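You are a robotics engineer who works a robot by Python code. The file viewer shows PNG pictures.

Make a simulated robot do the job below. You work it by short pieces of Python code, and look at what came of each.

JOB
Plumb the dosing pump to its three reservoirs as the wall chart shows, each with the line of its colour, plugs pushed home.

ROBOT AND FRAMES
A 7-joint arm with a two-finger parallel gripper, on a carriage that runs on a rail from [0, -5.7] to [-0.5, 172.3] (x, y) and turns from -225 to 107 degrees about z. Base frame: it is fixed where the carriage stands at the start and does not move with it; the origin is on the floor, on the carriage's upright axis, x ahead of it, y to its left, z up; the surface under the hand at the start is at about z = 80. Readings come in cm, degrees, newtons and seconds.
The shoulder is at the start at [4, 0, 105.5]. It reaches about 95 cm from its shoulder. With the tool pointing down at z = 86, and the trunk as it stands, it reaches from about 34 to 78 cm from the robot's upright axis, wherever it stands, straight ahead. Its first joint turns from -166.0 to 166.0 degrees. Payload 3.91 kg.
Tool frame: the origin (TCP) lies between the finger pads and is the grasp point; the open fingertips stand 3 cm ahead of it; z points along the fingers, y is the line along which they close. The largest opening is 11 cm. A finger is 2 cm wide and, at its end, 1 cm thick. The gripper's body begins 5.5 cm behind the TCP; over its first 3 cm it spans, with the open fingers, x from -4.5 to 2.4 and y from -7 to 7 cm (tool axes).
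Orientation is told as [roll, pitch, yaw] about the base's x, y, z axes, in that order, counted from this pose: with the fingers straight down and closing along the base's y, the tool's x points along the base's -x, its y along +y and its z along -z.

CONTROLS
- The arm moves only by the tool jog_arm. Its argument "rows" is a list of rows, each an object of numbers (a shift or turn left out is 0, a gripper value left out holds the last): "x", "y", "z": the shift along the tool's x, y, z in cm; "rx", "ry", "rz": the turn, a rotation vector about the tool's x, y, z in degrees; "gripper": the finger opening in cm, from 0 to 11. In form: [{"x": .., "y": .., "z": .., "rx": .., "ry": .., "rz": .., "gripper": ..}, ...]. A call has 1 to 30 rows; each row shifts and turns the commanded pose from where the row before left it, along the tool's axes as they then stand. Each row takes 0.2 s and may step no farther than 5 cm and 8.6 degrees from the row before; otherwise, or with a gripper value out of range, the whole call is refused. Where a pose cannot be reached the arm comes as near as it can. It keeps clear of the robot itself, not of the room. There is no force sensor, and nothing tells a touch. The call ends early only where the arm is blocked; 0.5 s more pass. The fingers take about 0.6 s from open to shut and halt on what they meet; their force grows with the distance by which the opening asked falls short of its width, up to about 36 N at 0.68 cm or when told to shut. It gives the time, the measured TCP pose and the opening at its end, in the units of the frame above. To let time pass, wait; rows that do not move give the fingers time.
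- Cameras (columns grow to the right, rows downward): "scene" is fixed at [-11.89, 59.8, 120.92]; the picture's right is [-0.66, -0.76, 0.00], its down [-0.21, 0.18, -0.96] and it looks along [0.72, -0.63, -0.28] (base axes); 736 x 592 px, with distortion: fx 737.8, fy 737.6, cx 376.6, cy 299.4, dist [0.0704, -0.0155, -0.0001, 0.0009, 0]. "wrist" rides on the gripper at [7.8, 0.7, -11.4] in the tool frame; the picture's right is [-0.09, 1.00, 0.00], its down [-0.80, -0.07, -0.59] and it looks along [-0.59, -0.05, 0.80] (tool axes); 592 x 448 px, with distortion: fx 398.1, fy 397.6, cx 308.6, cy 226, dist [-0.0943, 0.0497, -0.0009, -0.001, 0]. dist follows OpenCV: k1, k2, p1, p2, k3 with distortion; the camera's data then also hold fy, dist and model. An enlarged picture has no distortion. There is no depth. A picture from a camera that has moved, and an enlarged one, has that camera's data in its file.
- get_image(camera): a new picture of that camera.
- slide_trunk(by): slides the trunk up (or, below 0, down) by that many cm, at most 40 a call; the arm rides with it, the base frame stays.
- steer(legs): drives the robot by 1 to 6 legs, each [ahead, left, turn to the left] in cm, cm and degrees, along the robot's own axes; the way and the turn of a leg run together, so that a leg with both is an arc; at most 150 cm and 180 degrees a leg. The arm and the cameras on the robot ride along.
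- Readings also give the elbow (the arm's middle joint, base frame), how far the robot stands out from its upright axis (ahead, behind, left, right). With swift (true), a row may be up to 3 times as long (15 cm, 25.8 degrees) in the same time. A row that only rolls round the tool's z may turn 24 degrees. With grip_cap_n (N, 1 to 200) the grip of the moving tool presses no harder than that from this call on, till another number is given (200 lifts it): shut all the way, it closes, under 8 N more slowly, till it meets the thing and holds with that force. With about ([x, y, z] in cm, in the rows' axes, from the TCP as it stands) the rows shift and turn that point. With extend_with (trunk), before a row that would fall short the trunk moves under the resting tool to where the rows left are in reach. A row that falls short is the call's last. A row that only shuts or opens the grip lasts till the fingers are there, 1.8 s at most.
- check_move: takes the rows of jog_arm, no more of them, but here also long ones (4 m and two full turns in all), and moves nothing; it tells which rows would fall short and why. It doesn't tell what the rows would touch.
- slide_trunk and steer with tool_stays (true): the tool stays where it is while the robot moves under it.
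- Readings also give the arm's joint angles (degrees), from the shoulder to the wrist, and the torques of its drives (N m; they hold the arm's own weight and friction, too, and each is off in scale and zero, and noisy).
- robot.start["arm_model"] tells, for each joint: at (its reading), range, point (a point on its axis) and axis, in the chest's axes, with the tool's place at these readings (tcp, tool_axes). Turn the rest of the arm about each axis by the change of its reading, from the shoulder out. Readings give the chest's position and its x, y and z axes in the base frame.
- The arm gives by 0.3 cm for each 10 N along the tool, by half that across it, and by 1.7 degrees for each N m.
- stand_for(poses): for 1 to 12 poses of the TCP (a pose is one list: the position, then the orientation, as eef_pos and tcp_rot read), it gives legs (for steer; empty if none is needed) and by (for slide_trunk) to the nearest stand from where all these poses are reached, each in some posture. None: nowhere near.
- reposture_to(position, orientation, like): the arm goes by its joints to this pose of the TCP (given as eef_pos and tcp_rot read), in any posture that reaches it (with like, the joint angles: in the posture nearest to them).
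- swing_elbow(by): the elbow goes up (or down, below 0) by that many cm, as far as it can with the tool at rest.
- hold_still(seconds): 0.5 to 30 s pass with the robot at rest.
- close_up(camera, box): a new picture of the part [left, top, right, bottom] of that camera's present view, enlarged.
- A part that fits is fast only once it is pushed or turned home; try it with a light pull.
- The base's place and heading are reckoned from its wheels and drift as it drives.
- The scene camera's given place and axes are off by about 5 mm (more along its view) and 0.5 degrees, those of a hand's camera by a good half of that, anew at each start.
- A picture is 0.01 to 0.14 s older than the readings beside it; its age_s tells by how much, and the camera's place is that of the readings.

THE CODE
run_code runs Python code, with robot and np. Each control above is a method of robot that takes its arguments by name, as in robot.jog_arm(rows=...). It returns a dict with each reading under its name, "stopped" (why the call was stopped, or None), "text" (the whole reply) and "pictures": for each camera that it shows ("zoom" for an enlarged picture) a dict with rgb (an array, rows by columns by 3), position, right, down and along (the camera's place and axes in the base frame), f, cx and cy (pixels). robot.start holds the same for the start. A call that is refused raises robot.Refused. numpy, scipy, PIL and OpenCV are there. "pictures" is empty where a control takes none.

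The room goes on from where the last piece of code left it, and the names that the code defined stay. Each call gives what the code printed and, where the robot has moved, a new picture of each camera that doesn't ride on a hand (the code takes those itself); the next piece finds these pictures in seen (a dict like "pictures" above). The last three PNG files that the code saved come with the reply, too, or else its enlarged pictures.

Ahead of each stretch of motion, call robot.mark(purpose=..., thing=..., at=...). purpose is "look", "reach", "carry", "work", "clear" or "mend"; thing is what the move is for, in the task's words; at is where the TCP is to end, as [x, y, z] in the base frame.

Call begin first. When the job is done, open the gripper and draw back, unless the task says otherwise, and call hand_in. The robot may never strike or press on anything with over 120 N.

Request:
begin()

```text
The code runs in /workdir/runs/start0.
time: 0.0
eef_pos: [50.58, 24.14, 116.56]
tcp_rot: [0.0, -0.1, -0.1]
finger_gap: 11.01
joint angles: [-29.8, 19.7, -3.4, 81.0, 1.2, 79.3, 26.4]
joint torques: [-0.27, -18.46, -0.05, -9.1, -0.03, -0.07, -0.1]
elbow: [18.13, 7.87, 140.18]
trunk travel left (down, up): [-50.0, 9.0]
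robot x, y, heading: [-0.27, 0.01, 0.0]
stands out: [55.8, 20.9, 193.4, 26.7]
chest position: [0.04, 0.06, 105.45]
chest axes: [[1.0, 0.0, 0.0], [0.0, 1.0, 0.0], [0.0, 0.0, 1.0]]
at 0 s; pictures: scene
```

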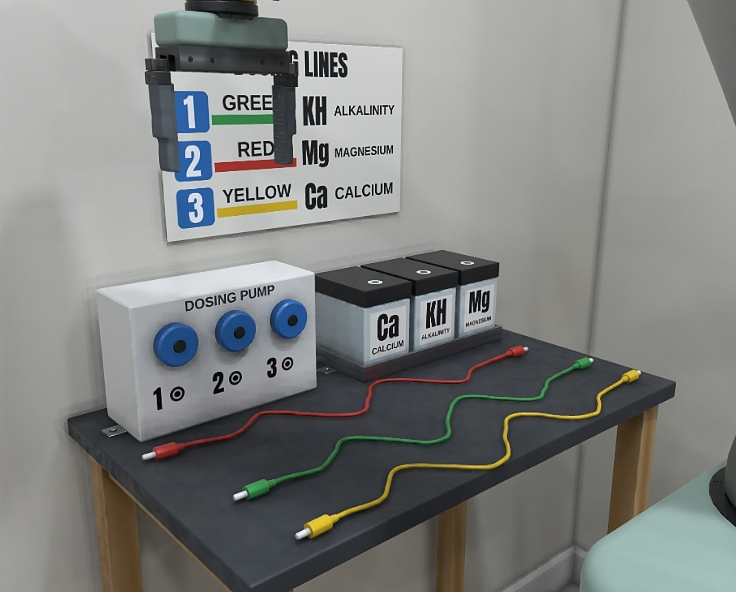

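```python
import numpy as np, cv2
from PIL import Image
print({k:v for k,v in robot.start.items() if k not in ('pictures',)})
p=robot.start['pictures']
for k,v in p.items(): print(k,{a:b for a,b in v.items() if a!='rgb'})
r=robot.get_image(camera='wrist')
w0=r['pictures']['wrist']
print({a:b for a,b in w0.items() if a!='rgb'})
Image.fromarray(w0['rgb']).save('w0.png')
z1=robot.close_up(camera='scene',box=[90,240,330,460])['pictures']['zoom']
Image.fromarray(z1['rgb']).save('z1.png')
z2=robot.close_up(camera='scene',box=[300,230,540,420])['pictures']['zoom']
Image.fromarray(z2['rgb']).save('z2.png')
print({a:b for a,b in z1.items() if a!='rgb'},z1['rgb'].shape)
```

```text
{'stopped': None, 'text': 'time: 0.0\neef_pos: [50.58, 24.14, 116.56]\ntcp_rot: [0.0, -0.1, -0.1]\nfinger_gap: 11.01\njoint angles: [-29.8, 19.7, -3.4, 81.0, 1.2, 79.3, 26.4]\njoint torques: [-0.27, -18.46, -0.05, -9.1, -0.03, -0.07, -0.1]\nelbow: [18.13, 7.87, 140.18]\ntrunk travel left (down, up): [-50.0, 9.0]\nrobot x, y, heading: [-0.27, 0.01, 0.0]\nstands out: [55.8, 20.9, 193.4, 26.7]\nchest position: [0.04, 0.06, 105.45]\nchest axes: [[1.0, 0.0, 0.0], [0.0, 1.0, 0.0], [0.0, 0.0, 1.0]]', 'time': 0.0, 'eef_pos': [50.58, 24.14, 116.56], 'tcp_rot': [0.0, -0.1, -0.1], 'finger_gap': 11.01, 'joint angles': [-29.8, 19.7, -3.4, 81.0, 1.2, 79.3, 26.4], 'joint torques': [-0.27, -18.46, -0.05, -9.1, -0.03, -0.07, -0.1], 'elbow': [18.13, 7.87, 140.18], 'trunk travel left (down, up)': [-50.0, 9.0], 'robot x, y, heading': [-0.27, 0.01, 0.0], 'stands out': [55.8, 20.9, 193.4, 26.7], 'chest position': [0.04, 0.06, 105.45], 'chest axes': [[1.0, 0.0, 0.0], [0.0, 1.0, 0.0], [0.0, 0.0, 1.0]], 'arm_model': {'at': [-29.84, 19.75, -3.44, 80.98, 1.18, 79.31, 26.38], 'range': [[-164.0, 164.0], [-84.0, 118.0], [-147.0, 147.0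], [2.0, 147.0], [-164.0, 164.0], [-115.0, 115.0], [-172.0, 172.0]], 'point': [[4.0, 0.0, -16.0], [4.0, 0.0, 0.0], [7.34, 1.92, 10.73], [18.33, 7.96, 34.49], [29.06, 13.37, 36.07], [50.61, 24.06, 31.53], [50.61, 24.06, 24.53]], 'axis': [[0.0, 0.0, -1.0], [-0.4976, 0.8674, 0.0], [0.2931, 0.1681, 0.9412], [-0.4477, 0.8939, -0.0203], [0.8803, 0.4367, -0.1855], [-0.4444, 0.8958, 0.0], [0.0, 0.0, -1.0]], 'slides': [False, False, False, False, False, False, False], 'tcp': [50.61, 24.06, 11.03], 'tool_axes': [[-1.0, -0.0001, 0.0], [-0.0001, 1.0, 0.0], [0.0, 0.0, -1.0]]}}
scene {'position': array([-11.89,  59.8 , 120.92]), 'right': array([-0.6557, -0.755 ,  0.    ]), 'down': array([-0.2114,  0.1836, -0.96  ]), 'along': array([ 0.7248, -0.6295, -0.28  ]), 'f': 737.8, 'cx': 376.6, 'cy': 299.4, 'fy': 737.6, 'dist': array([ 0.0704, -0.0155, -0.0001,  0.0009,  0.    ]), 'model': 'radial', 'age_s': 0.119}
wrist {'position': array([ 42.81,  24.84, 127.98]), 'right': array([ 8.780e-02,  9.961e-01, -9.000e-04]), 'down': array([ 0.8009, -0.0701,  0.5947]), 'along': array([ 0.5923, -0.0528, -0.804 ]), 'f': 398.1, 'cx': 308.6, 'cy': 226.0, 'fy': 397.6, 'dist': array([-0.0943,  0.0497, -0.0009, -0.001 ,  0.    ]), 'model': 'radial', 'age_s': 0.136}
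{'position': array([ 42.81,  24.84, 127.98]), 'right': array([ 8.780e-02,  9.961e-01, -9.000e-04]), 'down': array([ 0.8009, -0.0701,  0.5947]), 'along': array([ 0.5923, -0.0528, -0.804 ]), 'f': 398.1, 'cx': 308.6, 'cy': 226.0, 'fy': 397.6, 'dist': array([-0.0943,  0.0497, -0.0009, -0.001 ,  0.    ]), 'model': 'radial', 'age_s': 0.136}
{'position': array([-11.89,  59.8 , 120.92]), 'right': array([-0.6557, -0.755 ,  0.    ]), 'down': array([-0.2114,  0.1836, -0.96  ]), 'along': array([ 0.7248, -0.6295, -0.28  ]), 'f': 1979.4, 'cx': 811.1, 'cy': 159.3, 'age_s': 0.119} (589, 736, 3)
at 0 s; pictures: w0.png, z1.png, z2.png
```

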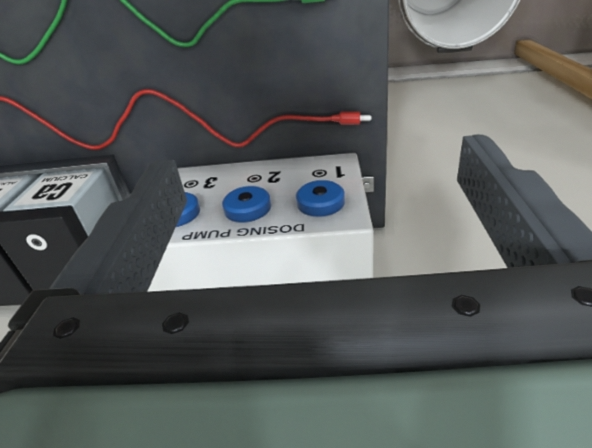

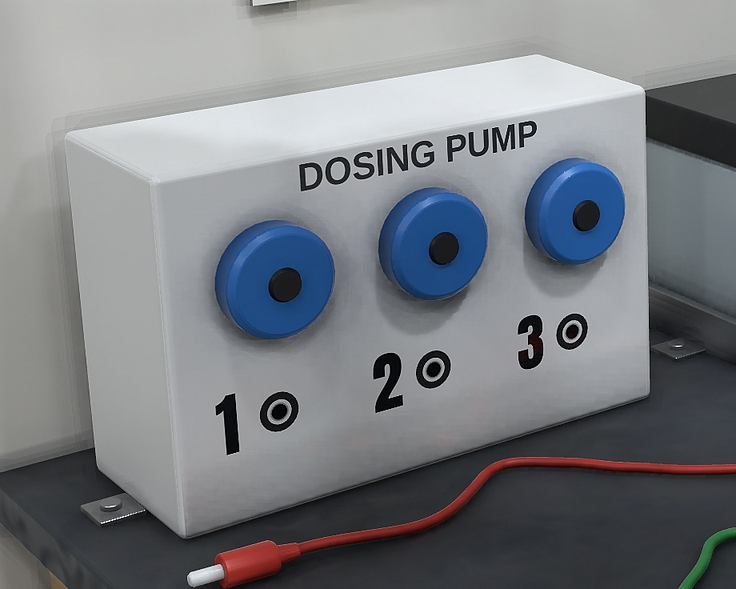

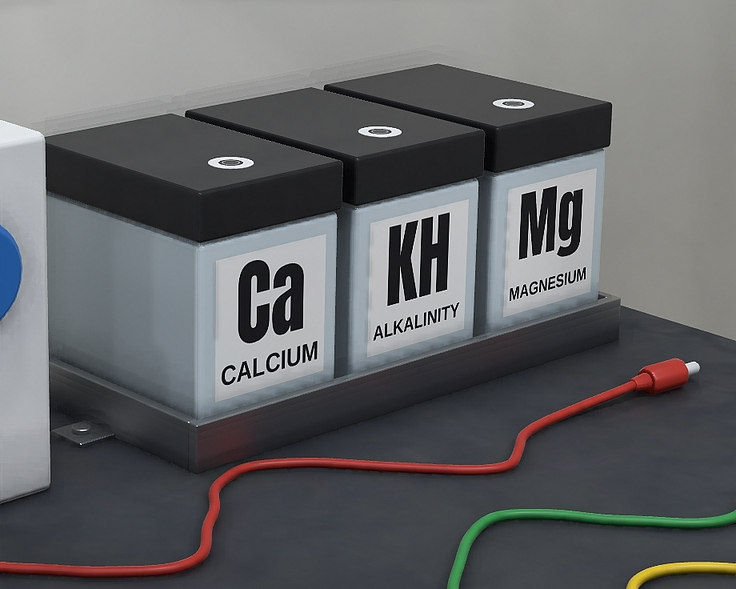

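```python
from scipy.spatial.transform import Rotation as Rot
S0=robot.start['pictures']['scene']
def ray(c,u,v):
    f=c['f']; fy=c.get('fy',f)
    if 'dist' in c and c['dist'] is not None:
        K=np.array([[f,0,c['cx']],[0,fy,c['cy']],[0,0,1.]])
        x,y=cv2.undistortPointsIter(np.array([[[u,v]]],float),K,np.array(c['dist'],float),None,None,(3,50,1e-9))[0,0]
    else: x,y=(u-c['cx'])/f,(v-c['cy'])/fy
    d=x*np.array(c['right'])+y*np.array(c['down'])+np.array(c['along'])
    return np.array(c['position'],float),d/np.linalg.norm(d)
def onz(c,u,v,z):
    o,d=ray(c,u,v); return o+d*(z-o[2])/d[2]
def onx(c,u,v,x):
    o,d=ray(c,u,v); return o+d*(x-o[0])/d[0]
def proj(c,P):
    P=np.array(P,float)-c['position']
    q=np.array([P@c['right'],P@c['down'],P@c['along']]); x,y=q[:2]/q[2]
    if 'dist' in c and c['dist'] is not None:
        k1,k2,p1,p2,k3=c['dist']; r2=x*x+y*y; k=1+k1*r2+k2*r2*r2+k3*r2**3
        x,y=x*k+2*p1*x*y+p2*(r2+2*x*x), y*k+p1*(r2+2*y*y)+2*p2*x*y
    return np.array([c['cx']+c['f']*x,c['cy']+c.get('fy',c['f'])*y])
def tri(*obs):
    A=np.zeros((3,3));b=np.zeros(3);R=[]
    for c,u,v in obs:
        o,d=ray(c,u,v);M=np.eye(3)-np.outer(d,d);A+=M;b+=M@o;R.append((M,o))
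    P=np.linalg.solve(A,b)
    return P.round(2),[round(float(np.linalg.norm(M@(P-o))),2) for M,o in R]
def zoom(cam,box,name=None):
    z=robot.close_up(camera=cam,box=[int(b) for b in box])['pictures']['zoom']
    if name: Image.fromarray(z['rgb']).save(name)
    return z
np.set_printoptions(precision=2,suppress=True)
z3=zoom('scene',[140,20,420,250],'z3.png')
z4=zoom('scene',[130,410,360,560],'z4.png')
z5=zoom('scene',[490,310,660,420],'z5.png')
print('port1',tri((z1,279,411),(w0,319,173)))
print('port2',tri((z1,433,369),(w0,254,178)))
print('port3',tri((z1,572,331),(w0,191,184)))
print('Ca',tri((z2,231,162),(w0,37,242)))
print('redtip',tri((z1,189,579),(w0,371,118)))
```

```text
port1 (array([66.44, 23.85, 84.98]), [0.17, 0.17])
port2 (array([66.57, 15.79, 84.78]), [0.13, 0.13])
port3 (array([66.84,  7.61, 84.55]), [0.12, 0.12])
Ca (array([68.39, -9.6 , 92.67]), [0.04, 0.04])
redtip (array([61.51, 30.72, 80.97]), [0.18, 0.18])
at 0 s; pictures: z3.png, z4.png, z5.png
```

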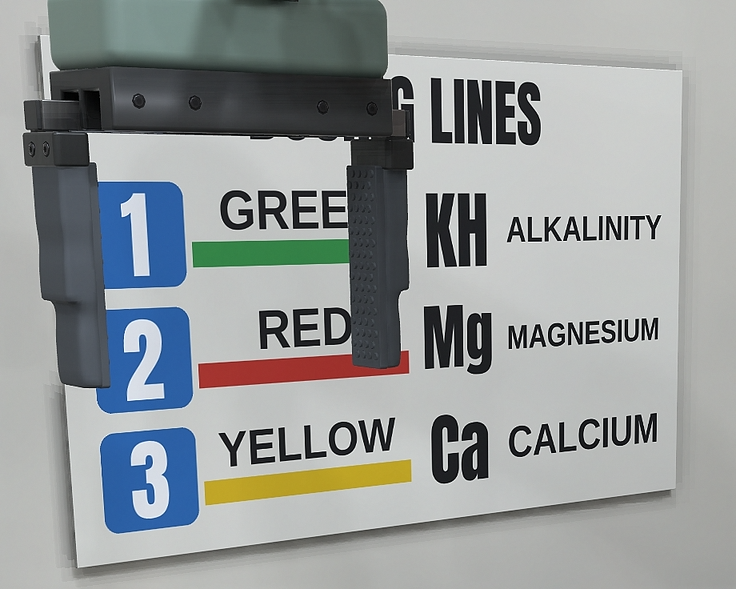

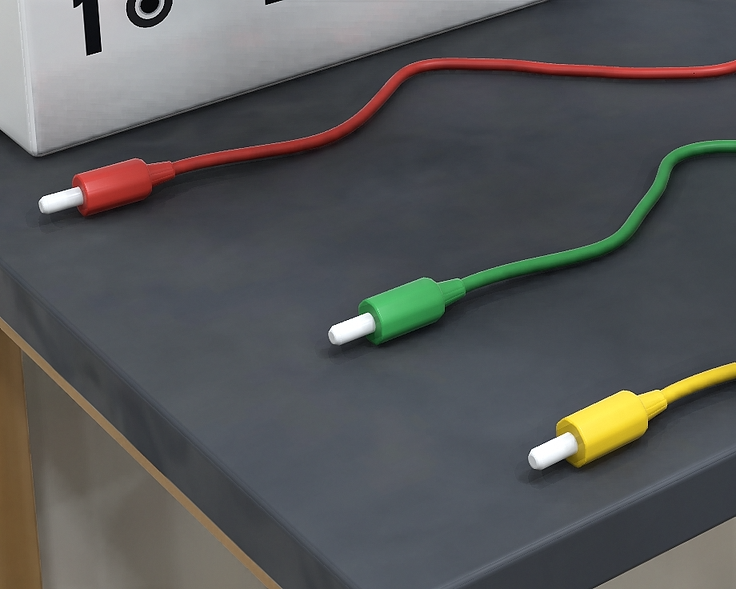

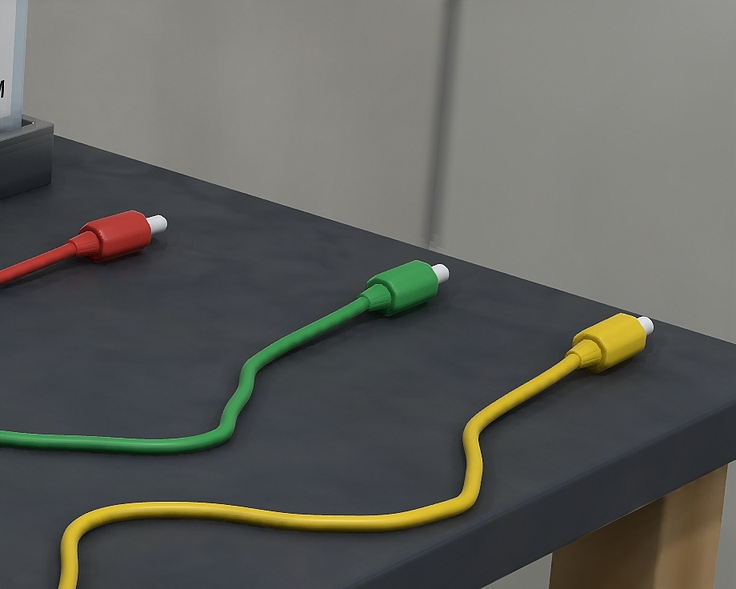

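```python
za=zoom('scene',[285,490,385,560],'za.png')
zb=zoom('wrist',[290,80,400,160],'zb.png')
zc=zoom('wrist',[170,140,390,240],'zc.png')
for n,(z,u,v) in dict(redtipL=(z4,40,206),redfrontL=(z4,79,195),redbackL=(z4,146,177),greentipL=(z4,330,337),greenfront=(z4,368,322),greenback=(z4,438,297),yeltip=(z4,531,460),yelfront=(z4,568,443),yelback=(z4,641,410),
  redtipR=(z5,165,222),redfrontR=(z5,146,227),redbackR=(z5,90,241),gtipR=(z5,448,271),gfrontR=(z5,432,277),gbackR=(z5,378,296),ytipR=(z5,652,324),yfR=(z5,637,331),ybR=(z5,586,353)).items():
    print(n,onz(z,u,v,80.85))
for n,(u,v) in dict(Ca=(231,162),KH=(380,131),Mg=(513,103)).items(): print(n,onz(z2,u,v,92.67))
for n,(u,v) in dict(tl=(68,420),fl=(250,590),fr=(676,383),br=(505,328),pumpfl=(141,442),pumpfr=(317,388)).items(): print(n,onz(S0,u,v,80))
```

```text
redtipL [61.48 30.59 80.85]
redfrontL [61.35 29.21 80.85]
redbackL [61.04 26.82 80.85]
greentipL [47.43 27.35 80.85]
greenfront [47.42 25.99 80.85]
greenback [47.25 23.47 80.85]
yeltip [37.88 26.39 80.85]
yelfront [37.87 25.09 80.85]
yelback [37.82 22.46 80.85]
redtipR [ 55.39 -30.14  80.85]
redfrontR [ 55.51 -29.21  80.85]
redbackR [ 55.91 -26.57  80.85]
gtipR [ 45.91 -33.56  80.85]
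gfrontR [ 45.95 -32.65  80.85]
gbackR [ 46.12 -29.73  80.85]
ytipR [ 38.7  -34.41  80.85]
yfR [ 38.7  -33.48  80.85]
ybR [ 38.76 -30.51  80.85]
Ca [68.41 -9.66 92.67]
KH [ 68.07 -19.43  92.67]
Mg [ 67.8  -29.12  92.67]
tl [78.56 32.73 80.  ]
fl [35.29 32.9  80.  ]
fr [ 34.41 -36.45  80.  ]
br [ 65.89 -37.42  80.  ]
pumpfl [66.77 28.47 80.  ]
pumpfr [66.02  3.2  80.  ]
at 0 s; pictures: za.png, zb.png, zc.png
```

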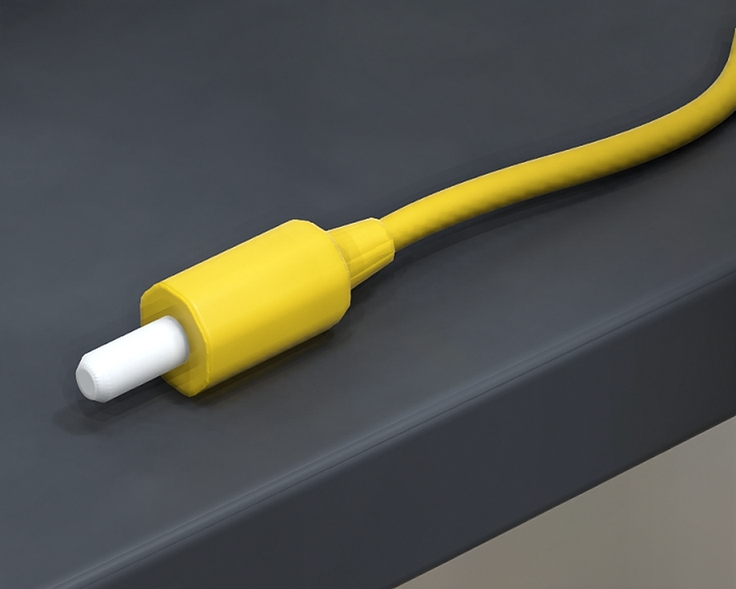

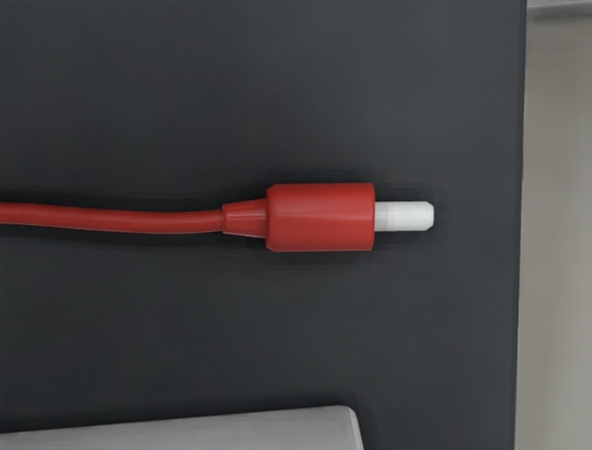

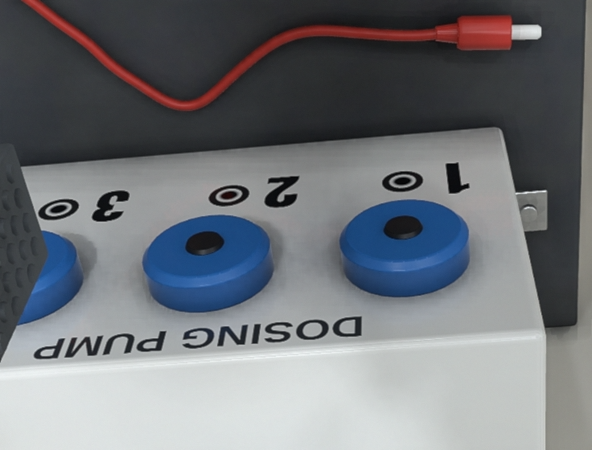

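```python
zg=zoom('scene',[120,0,330,180],'zg.png')
zh=zoom('scene',[130,305,250,420],'zh.png')
zi=zoom('wrist',[0,130,150,300],'zi.png')
for n,(u,v) in dict(tip=(434,216),front=(374,216),back=(266,218),boot=(224,220),s1=(320,183),s2=(320,251),p1=(400,202),p2=(400,231)).items(): print(n,onz(zb,u,v,80.85))
print('pump corner bottom',tri((z1,186,538),(zc,499,128)))
print('pump corner top',tri((z1,155,182),(zc,545,334)))
print('head1 hub',tri((z1,287,285),(zc,402,226)))
print('head2 hub',tri((z1,445,249),(zc,204,241)))
print('port1',tri((z1,279,411),(zc,402,181)))
print('port2',tri((z1,433,369),(zc,228,195)))
print('port3',tri((z1,572,331),(zc,58,209)))
print('bolt',tri((z1,111,504),(zc,530,213)))
print('room corner',onz(S0,575,575,0))
print('chart bl',onx(S0,167,241,80),onx(S0,400,211,80))
print('tray',onz(z2,193,472,80),onz(z2,619,341,80))
print('lid corners',onz(z2,201,196,92.67),onz(z2,342,163,92.67),onz(z2,611,102,92.67),onz(z2,440,64,92.67))
```

```text
tip [61.65 30.91 80.85]
front [61.53 29.52 80.85]
back [61.36 27.04 80.85]
boot [61.32 26.07 80.85]
s1 [60.64 28.3  80.85]
s2 [62.27 28.26 80.85]
p1 [61.25 30.12 80.85]
p2 [61.94 30.12 80.85]
pump corner bottom (array([66.47, 28.74, 80.29]), [0.22, 0.22])
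pump corner top (array([66.49, 28.72, 96.88]), [0.39, 0.39])
head1 hub (array([64.85, 23.81, 91.47]), [0.24, 0.24])
head2 hub (array([65.05, 15.73, 91.23]), [0.2, 0.2])
port1 (array([66.42, 23.88, 84.99]), [0.19, 0.19])
port2 (array([66.61, 15.78, 84.77]), [0.14, 0.14])
port3 (array([66.8 ,  7.62, 84.56]), [0.12, 0.12])
bolt (array([71.19, 30.19, 80.68]), [0.25, 0.25])
room corner [ 78.4  -85.59   0.  ]
chart bl [ 80.    17.11 100.65] [ 80.   -25.29 100.12]
tray [63.26 -2.86 80.  ] [ 62.14 -32.02  80.  ]
lid corners [64.73 -4.66 92.67] [ 64.75 -13.59  92.67] [ 64.5  -33.27  92.67] [ 77.13 -33.16  92.67]
at 0 s; pictures: zg.png, zh.png, zi.png
```

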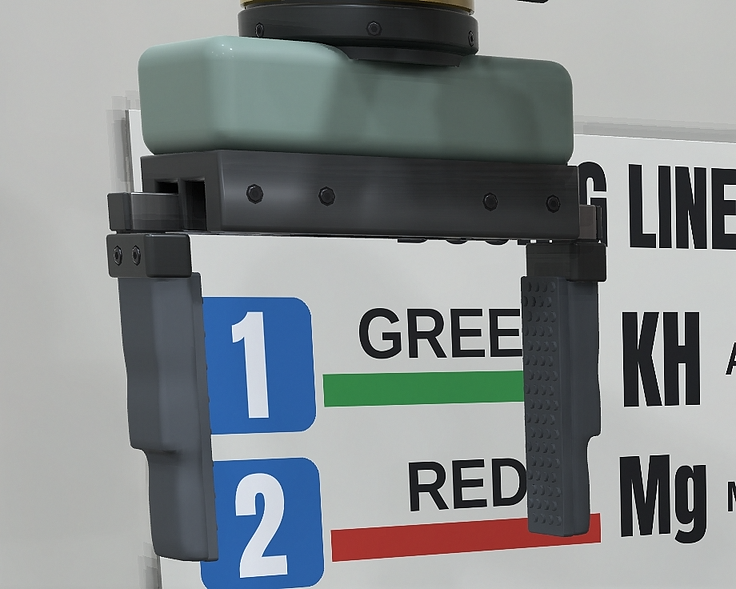

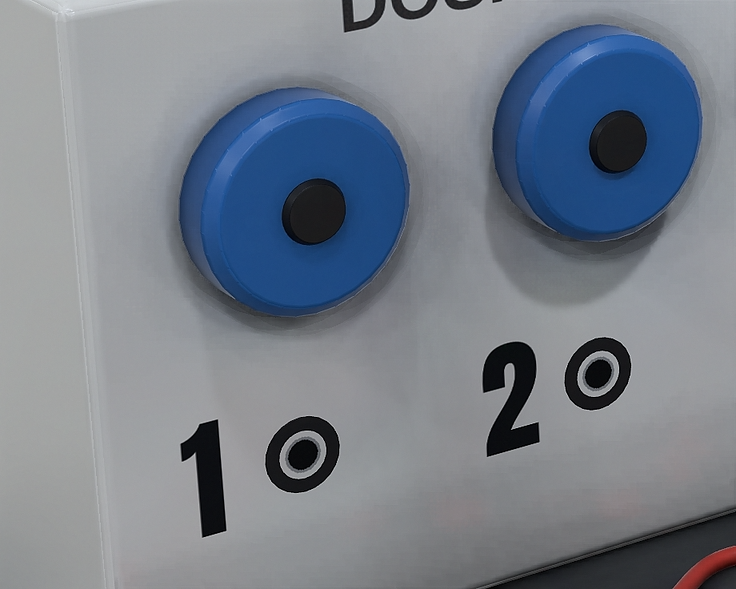

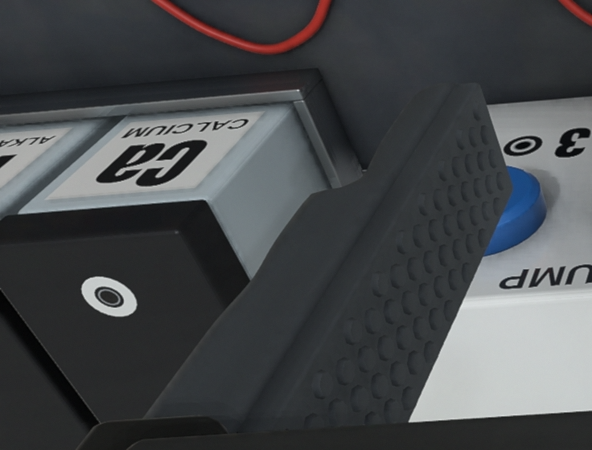

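```python
R0=np.diag([-1.,1,-1])
def Rz(a): return Rot.from_euler('z',a,degrees=True).as_matrix()
def Ry(a): return Rot.from_euler('y',a,degrees=True).as_matrix()
def Rx(a): return Rot.from_euler('x',a,degrees=True).as_matrix()
def rpy2R(r): return Rz(r[2])@Ry(r[1])@Rx(r[0])@R0
def R2rpy(R): return Rot.from_matrix(R@R0.T).as_euler('xyz',degrees=True)
def HT(h,t): return Rz(h)@Ry(-t)@R0
last=robot.start
def pose(r=None):
    r=r or last
    return np.array(r['eef_pos'],float),rpy2R(r['tcp_rot'])
def tcp_from_tip(tip,R): return np.array(tip,float)-3*R[:,2]
def rows_from(poses,p,R,grips=None):
    rows=[]
    for i,(q,Q) in enumerate(poses):
        d=R.T@(q-p); rv=Rot.from_matrix(R.T@Q).as_rotvec(degrees=True)
        row=dict(x=float(d[0]),y=float(d[1]),z=float(d[2]),rx=float(rv[0]),ry=float(rv[1]),rz=float(rv[2]))
        if grips is not None and grips[i] is not None: row['gripper']=float(grips[i])
        rows.append(row); p,R=q,Q
    return rows
from scipy.ndimage import gaussian_filter1d
def path(wps,start=None,v=3.5,w=7.5,blend=0.06,nmin=2):
    p,R=start or pose()
    P=[p];Q=[R]
    for q,S in wps: P.append(np.array(q,float));Q.append(S)
    c=[max(np.linalg.norm(P[i+1]-P[i])/v,np.degrees(Rot.from_matrix(Q[i].T@Q[i+1]).magnitude())/w,1e-3) for i in range(len(wps))]
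    C=np.r_[0,np.cumsum(c)];T=C[-1]
    s=np.linspace(0,T,401)
    PP=np.array([np.interp(s,C,[a[k] for a in P]) for k in range(3)]).T
    from scipy.spatial.transform import Slerp
    qq=Slerp(C,Rot.from_matrix(np.array(Q)))(np.clip(s,0,T)).as_quat()
    for i in range(1,len(qq)):
        if qq[i]@qq[i-1]<0: qq[i]*=-1
    if len(wps)>1 and blend>0:
        def sm(A):
            E=np.vstack([2*A[0]-A[:0:-1],A,2*A[-1]-A[-2::-1]])
            return gaussian_filter1d(E,blend*400,axis=0)[400:801]
        PP=sm(PP);qq=sm(qq)
    n=max(nmin,int(np.ceil(T+1.0)))
    wts=np.ones(n); 
    if n>=3: wts[0]=wts[-1]=0.5
    u=np.cumsum(wts)/wts.sum()*400
    out=[]
    for a in u:
        i=min(int(a),399);f=a-i
        out.append((PP[i]*(1-f)+PP[i+1]*f,Rot.from_quat(qq[i]*(1-f)+qq[i+1]*f).as_matrix()))
    out[-1]=(P[-1],Q[-1])
    return out
def show(r):
    p,R=pose(r)
    print('t',r['time'],'tcp',r['eef_pos'],'tip',p+3*R[:,2],'rpy',r['tcp_rot'],'gap',r['finger_gap'],'stop',r['stopped']);print('  q',r['joint angles'],'tau',r['joint torques'])
def go(wps,grip=None,g0=None,check=True,**k):
    global last
    kw={a:k.pop(a) for a in ('grip_cap_n','extend_with') if a in k}
    p,R=pose(); ps=path(wps,**k)
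    gs=None
    if grip is not None:
        gs=[grip]*len(ps) if g0 is None else list(np.linspace(g0,grip,len(ps)+1)[1:])
    rows=rows_from(ps,p,R,gs)
    for i in range(0,len(rows),30):
        last=robot.jog_arm(rows=rows[i:i+30],**kw)
        if last['stopped']: break
    show(last); return last
views={}
def snap(name,cam='wrist'):
    r=robot.get_image(camera=cam); c=r['pictures'][cam]; c['tcp']=pose(); views[name]=c
    Image.fromarray(c['rgb']).save(name+'.png'); return c
w0['tcp']=pose(); views['w0']=w0
for z in (zb,zc,zi): z['tcp']=pose()
print('rail',onx(zg,219,190,49.0),onx(zg,580,200,49.0),'green',onx(zg,225,100,48.2),onx(zg,573,110,48.2))
def chk(wps):
    p,R=pose(); rows=rows_from([(tcp_from_tip(t,Q),Q) for t,Q in wps],p,R)
    print(robot.check_move(rows=rows)['text'])
def RES(h): return HT(h,135-180)   # tool leaning back, camera on top
chk([((58,27,92),HT(75,45)),((58,28.5,80.9),HT(75,45)),((56,22,88),HT(40,45)),((65.3,15.8,84.8),HT(0,45)),((55,10,92),HT(0,45)),((55,-20,92),HT(-90,45)),((55.6,-28.2,80.9),HT(-92,45)),((58,-28,98),HT(-110,0)),((67.8,-29,98),RES(-135)),((67.8,-29,93.7),RES(-135))])
```

```text
rail [ 49.    28.99 122.85] [ 49.    17.76 122.8 ] green [ 48.2   29.06 125.  ] [ 48.2   18.45 125.17]
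every row is in reach
at 0 s; pictures: scene
```

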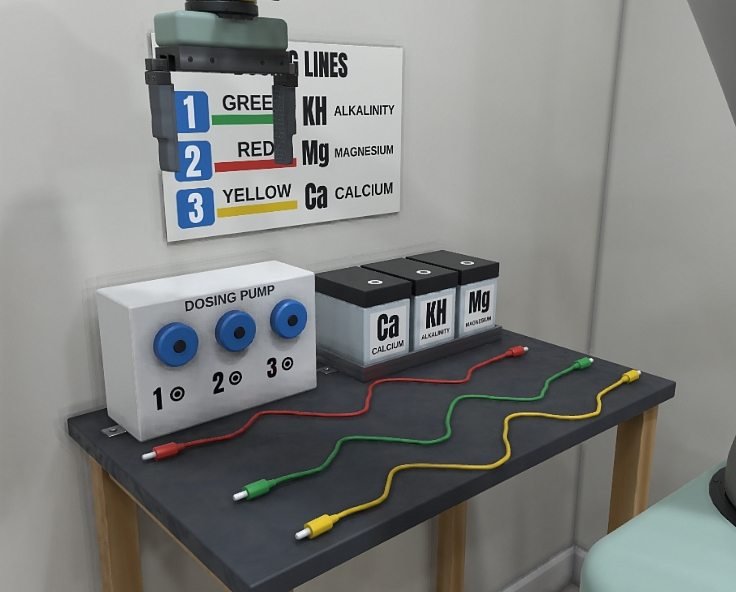

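```python
robot.mark(purpose='reach',thing='red line, plug at the pump end',at=[58,26.3,83])
Q=HT(30,25)
go([(tcp_from_tip((55,24,98),Q),Q)],grip=9.5,g0=11)
w1=snap('w1')
```

```text
t 1.9 tcp [53.83, 23.28, 100.67] tip [54.92 23.93 97.95] rpy [0.3, -25.0, 30.0] gap 9.52 stop None
  q [-20.3, 20.2, 4.5, 110.5, 2.8, 24.5, -8.3] tau [-0.41, -17.61, 0.08, -7.88, -0.02, -0.54, -0.13]
at 2 s; pictures: scene, w1.png
```

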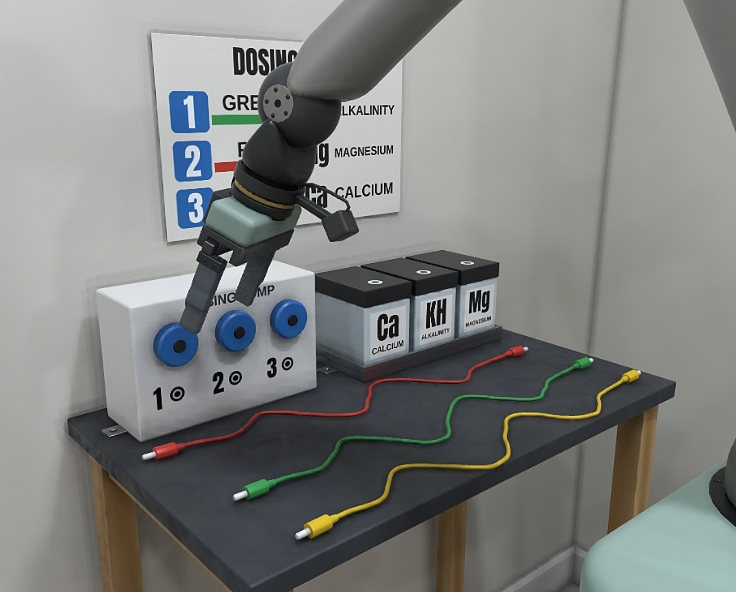

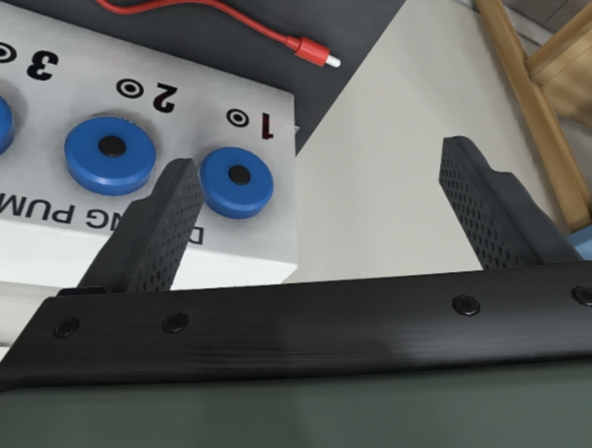

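```python
def zat(cam,P,half=50,name=None,ref=None):
    c=ref if ref is not None else (S0 if cam=='scene' else robot.get_image(camera='wrist')['pictures']['wrist'])
    H,W=c['rgb'].shape[:2]
    u,v=proj(c,P); hv=half*H/W
    l=np.clip(u-half,0,W-2*half); t=np.clip(v-hv,0,H-2*hv)
    z=zoom(cam,[l,t,l+2*half,t+2*hv],name); z['tcp']=pose(); z['cam']=cam
    return z
from scipy.ndimage import map_coordinates
def ring_edges(z,P,normal,r=0.92,dark=True,search=0.9,n=72):
    # outer edge of a port's ring
    g=cv2.GaussianBlur(z['rgb'].astype(np.float32).mean(2),(0,0),1.0)
    nrm=np.array(normal,float); e1=np.cross(nrm,[0,1,0.]);e1/=np.linalg.norm(e1);e2=np.cross(nrm,e1)
    an=np.linspace(0,2*np.pi,n,endpoint=False)
    c0=proj(z,P); J=np.array([proj(z,P+0.5*e1)-proj(z,P-0.5*e1),proj(z,P+0.5*e2)-proj(z,P-0.5*e2)]).T
    dirs=(J@np.array([np.cos(an),np.sin(an)])).T
    best=None
    for a in np.arange(-search,search+.01,0.05):
        for b in np.arange(-search,search+.01,0.05):
            c=c0+J@[a,b]
            pi=c+dirs*r*0.85;po=c+dirs*r*1.17
            d=map_coordinates(g,po.T[::-1],order=1,mode='nearest')-map_coordinates(g,pi.T[::-1],order=1,mode='nearest')
            s=np.percentile(d if dark else -d,25)+np.mean(d if dark else -d)
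            if best is None or s>best[0]: best=(s,c)
    c=best[1]; rr=np.linspace(0.78*r,1.25*r,95);pts=[];st=[]
    for d in dirs:
        pr=map_coordinates(g,(c+np.outer(rr,d)).T[::-1],order=1,mode='nearest')
        gr=np.gradient(gaussian_filter1d(pr,2))*(1 if dark else -1)
        i=np.argmax(gr); lo,hi=max(i-10,0),min(i+11,95); w=np.clip(gr[lo:hi]-0.4*gr[i],0,None)
        if w.sum()>0 and 3<i<91: pts.append(c+d*(rr[lo:hi]@w/w.sum()));st.append(gr[i])
    pts=np.array(pts);st=np.array(st); pts=pts[st>0.5*np.median(st)]
    return pts
def draw(z,pts,col=(255,0,255),im=None):
    im=z['rgb'].copy() if im is None else im
    for u,v in pts: cv2.circle(im,(int(round(u*8)),int(round(v*8))),8,col,-1,cv2.LINE_AA,3)
    return im
PORT={'1':np.array([66.42,23.88,84.9]),'2':np.array([66.5,15.78,84.8]),'3':np.array([66.6,7.62,84.7]),'Ca':np.array([68.4,-9.65,92.67]),'KH':np.array([68.1,-19.4,92.67]),'Mg':np.array([67.8,-29.1,92.67])}
OBS=[]
def obs_port(cam,k,z=None,half=50,view=None,add=True,search=0.9):
    if z is None: z=zat(cam,PORT[k],half)
    z['cam']=cam
    pump=k in '123'
    pts=ring_edges(z,PORT[k],[-1,0,0] if pump else [0,0,1],r=0.92 if pump else 0.95,dark=pump,search=search)
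    if add: OBS.append(dict(k=k,z=z,pts=pts,cam=cam,view=view or (cam if cam=='scene' else 't%.1f'%last['time'])))
    im=draw(z,pts); c=pts.mean(0); h=int(max(np.ptp(pts,axis=0))*0.9)
    M=np.array([[120/h,0,120-c[0]*120/h],[0,120/h,120-c[1]*120/h]])
    return cv2.warpAffine(im,M,(240,240))
def sheet(ims,name,n=4):
    ims=list(ims)
    while len(ims)%n: ims.append(np.zeros_like(ims[0]))
    Image.fromarray(np.vstack([np.hstack(ims[i:i+n]) for i in range(0,len(ims),n)])).save(name)
ims=[obs_port('scene',k,half=60) for k in PORT]
ims+=[obs_port('wrist',k) for k in '12']
ims+=[obs_port('wrist',k,z=zc,view='t0') for k in '123']+[obs_port('wrist','Ca',z=zi,view='t0')]
sheet(ims,'rings.png')
zr1=zat('wrist',(61.4,28.3,80.85),50,'zr1.png')
zrs=zat('scene',(61.4,28.3,80.85),60,'zrs.png')
```

```text
at 2 s; pictures: rings.png, zr1.png, zrs.png
```

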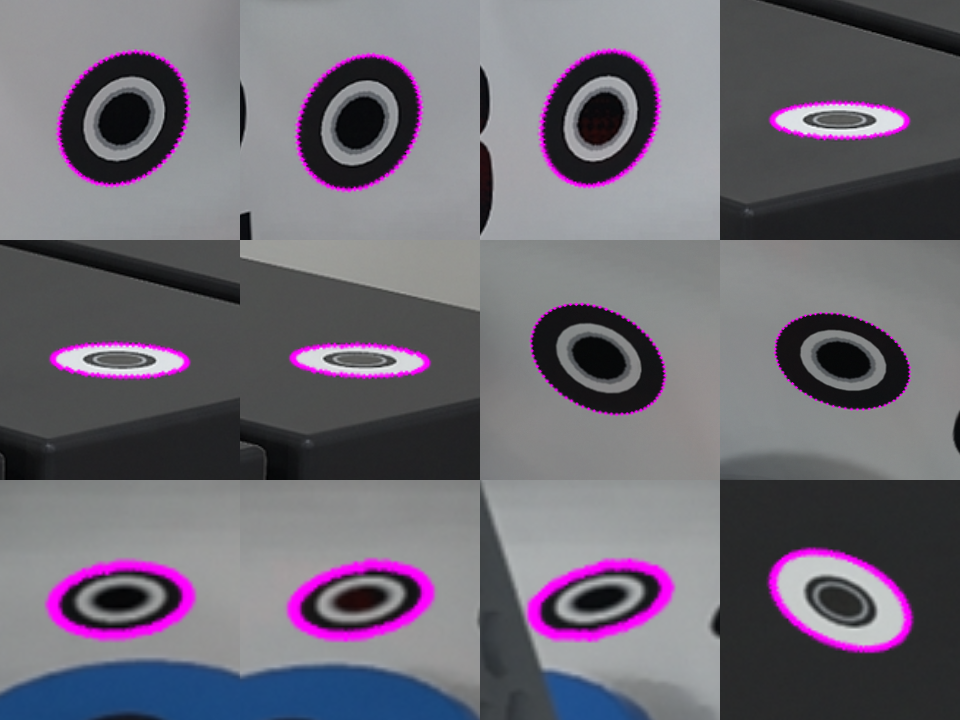

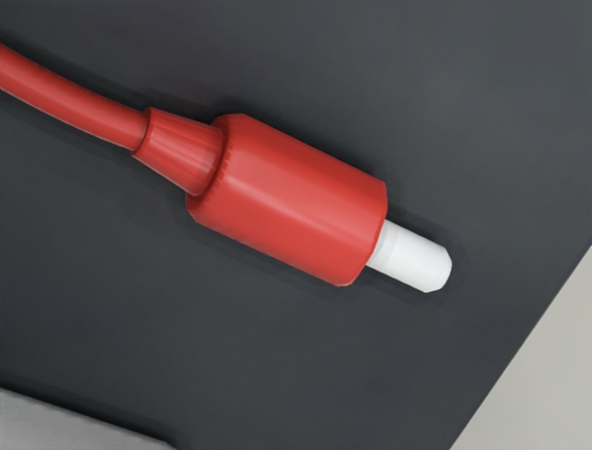

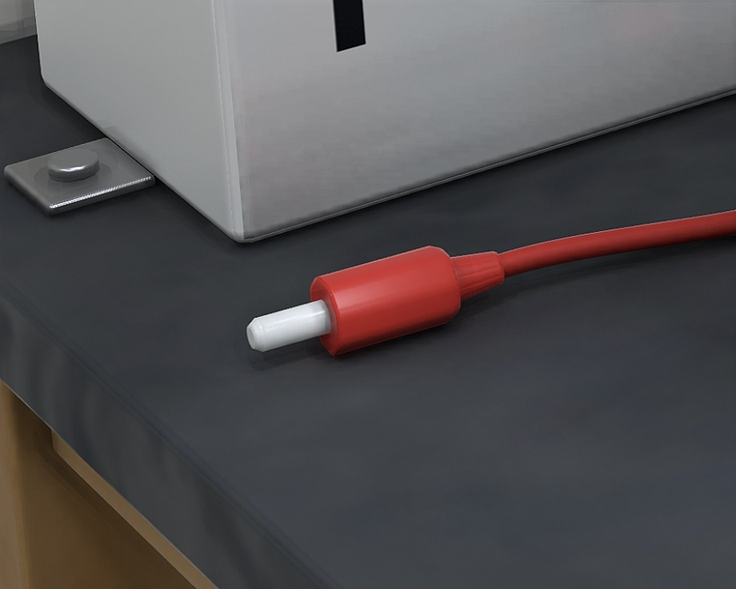

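```python
from scipy.optimize import least_squares
CAL={'wrist':np.zeros(6),'scene':np.zeros(6)}
VN={}
def fix(z,cam=None,cal=None,vn=None):
    cam=cam or z['cam']; d=(cal or CAL)[cam]
    B=np.array([z['right'],z['down'],z['along']]).T
    U,_,Vt=np.linalg.svd(B);B=U@Vt
    pos=np.array(z['position'])+B@d[:3]; B=B@Rot.from_rotvec(d[3:],degrees=True).as_matrix()
    if vn is not None:
        W=Rot.from_rotvec(vn[3:],degrees=True).as_matrix(); t=z['tcp'][0]
        pos=t+W@(pos-t)+vn[:3];B=W@B
    o=dict(z);o.update(position=pos,right=B[:,0],down=B[:,1],along=B[:,2]);return o
def rays(z,pts):
    return np.outer((pts[:,0]-z['cx'])/z['f'],z['right'])+np.outer((pts[:,1]-z['cy'])/z['f'],z['down'])+z['along']
def projs(z,P):
    P=np.atleast_2d(P)-z['position'];w=P@z['along']
    return np.c_[z['cx']+z['f']*(P@z['right'])/w,z['cy']+z['f']*(P@z['down'])/w]
KEYS=['1','2','3','Ca','KH','Mg']
GEO={}
def BA(sp=0.04,sr=0.12,verbose=True,extra=None):
    global PORT
    vs=sorted({o['view'] for o in OBS if o['cam']=='wrist'})
    x0=np.r_[CAL['wrist'],CAL['scene'],np.concatenate([PORT[k] for k in KEYS]),0.92,0.95,np.zeros(6*len(vs))]
    def res(x,det=False):
        cal={'wrist':x[:6],'scene':x[6:12]};P=dict(zip(KEYS,x[12:30].reshape(6,3)));vn=dict(zip(vs,x[32:].reshape(-1,6)))
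        t=P['1']-P['3'];n=np.array([-t[1],t[0],0]);n/=np.linalg.norm(n)
        out=[];D=[]
        for o in OBS:
            z=fix(o['z'],o['cam'],cal,vn.get(o['view']));pump=o['k'] in '123';N=n if pump else np.array([0,0,1.]);c=P[o['k']];r=x[30] if pump else x[31]
            d=rays(z,o['pts']);X=z['position']+d*(((c-z['position'])@N)/(d@N))[:,None]
            e=X-c;L=np.linalg.norm(e,axis=1);u=e/L[:,None]
            a=projs(z,c+u*r);tn=projs(z,c+u*r+0.01*np.cross(N,u))-a;tn/=np.linalg.norm(tn,axis=1)[:,None]
            df=o['pts']-a;ee=df[:,0]*tn[:,1]-df[:,1]*tn[:,0]
            f0=738 if o['cam']=='scene' else 398
            ee=ee*f0/z['f']
            D.append((o['k'],o['view'],round(float(np.sqrt(np.mean(ee**2))),2)))
            out.append(np.clip(ee,-3,3)*0+ee/0.15/np.sqrt(len(ee)/4))
        out+= [x[:3]/0.25,x[3:6]/0.3,x[6:9]/np.array([0.4,0.4,0.7]),x[9:12]/0.45]
        for v in vs: out+=[vn[v][:3]/sp,vn[v][3:]/sr]
        out.append(np.array([P['1'][2]-P['2'][2],P['3'][2]-P['2'][2],P['Ca'][2]-P['KH'][2],P['Mg'][2]-P['KH'][2]])/0.01)
        out.append((P['1']+P['3']-2*P['2'])[:2]/0.02);out.append((P['Ca']+P['Mg']-2*P['KH'])[:2]/0.1)
        if extra: out.append(extra(cal))
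        if det: return D,n
        return np.concatenate(out)
    s=least_squares(res,x0,loss='soft_l1',f_scale=2);x=s.x
    sd=np.sqrt(np.diag(np.linalg.inv(s.jac.T@s.jac)))
    CAL['wrist']=x[:6];CAL['scene']=x[6:12];PORT.update(zip(KEYS,x[12:30].reshape(6,3)));VN.update(zip(vs,x[32:].reshape(-1,6)))
    D,n=res(x,True);GEO['n']=n;GEO['r']=x[30:32]
    if verbose:
        print('cost',s.cost,'wrist',x[:6],sd[:6],'\nscene',x[6:12],sd[6:12]);print({k:PORT[k] for k in KEYS},sd[12:30],'r',x[30:32],'pump heading',np.degrees(np.arctan2(-n[1],-n[0])))
        print([d for d in D if d[2]>0.25]);print({v:VN[v] for v in vs[-4:]})
BA()
for z in (zb,zc,zi): z['cam']='wrist'
for z in (z1,z2,z4,z5,za): z['cam']='scene'
print('tip',tri((fix(zb),434,216),(fix(zr1),441,273),(fix(zrs),253,336)))
print('corner',tri((fix(z1),186,538),(fix(zc),499,128)))
```

```text
cost 9.10612601624026 wrist [-0.34  0.01  0.4  -0.08 -0.27  0.04] [0.24 0.19 0.24 0.2  0.24 0.24] 
scene [ 0.06  0.06 -0.41  0.38  0.05 -0.57] [0.35 0.33 0.5  0.19 0.24 0.19]
{'1': array([66.57, 23.42, 85.02]), '2': array([66.59, 15.4 , 85.02]), '3': array([66.62,  7.38, 85.02]), 'Ca': array([67.73, -9.21, 93.55]), 'KH': array([ 67.75, -19.25,  93.55]), 'Mg': array([ 67.78, -29.3 ,  93.55])} [0.17 0.25 0.26 0.18 0.27 0.26 0.2  0.3  0.26 0.26 0.4  0.25 0.31 0.48
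 0.25 0.38 0.57 0.25] r [0.95 1.11] pump heading 0.15909245270647232
[]
{'t0': array([-0.01, -0.01, -0.  , -0.03,  0.07, -0.03]), 't1.9': array([ 0.01,  0.01,  0.  ,  0.04, -0.06,  0.02])}
tip (array([61.79, 30.21, 80.76]), [0.1, 0.06, 0.05])
corner (array([66.74, 28.24, 80.19]), [0.07, 0.07])
at 2 s; pictures: none, as the robot has not moved
```

```python
Q=HT(75,45)
go([(tcp_from_tip((57.0,27.0,91),HT(60,39)),HT(60,39)),(tcp_from_tip((58.6,28.3,84.5),Q),Q)],grip=8.6,g0=9.5)
w2=snap('w2')
zs=zat('scene',(59.5,26,85),110,'zs.png')
```

```text
t 4.3 tcp [58.15, 26.33, 86.58] tip [58.71 28.37 84.45] rpy [-0.3, -44.8, 75.2] gap 8.63 stop None
  q [23.3, 59.9, 51.7, 103.1, -2.7, 13.2, -70.0] tau [-0.04, -20.94, 7.24, -4.02, 0.05, -0.51, -0.1]
at 4 s; pictures: scene, w2.png, zs.png
```

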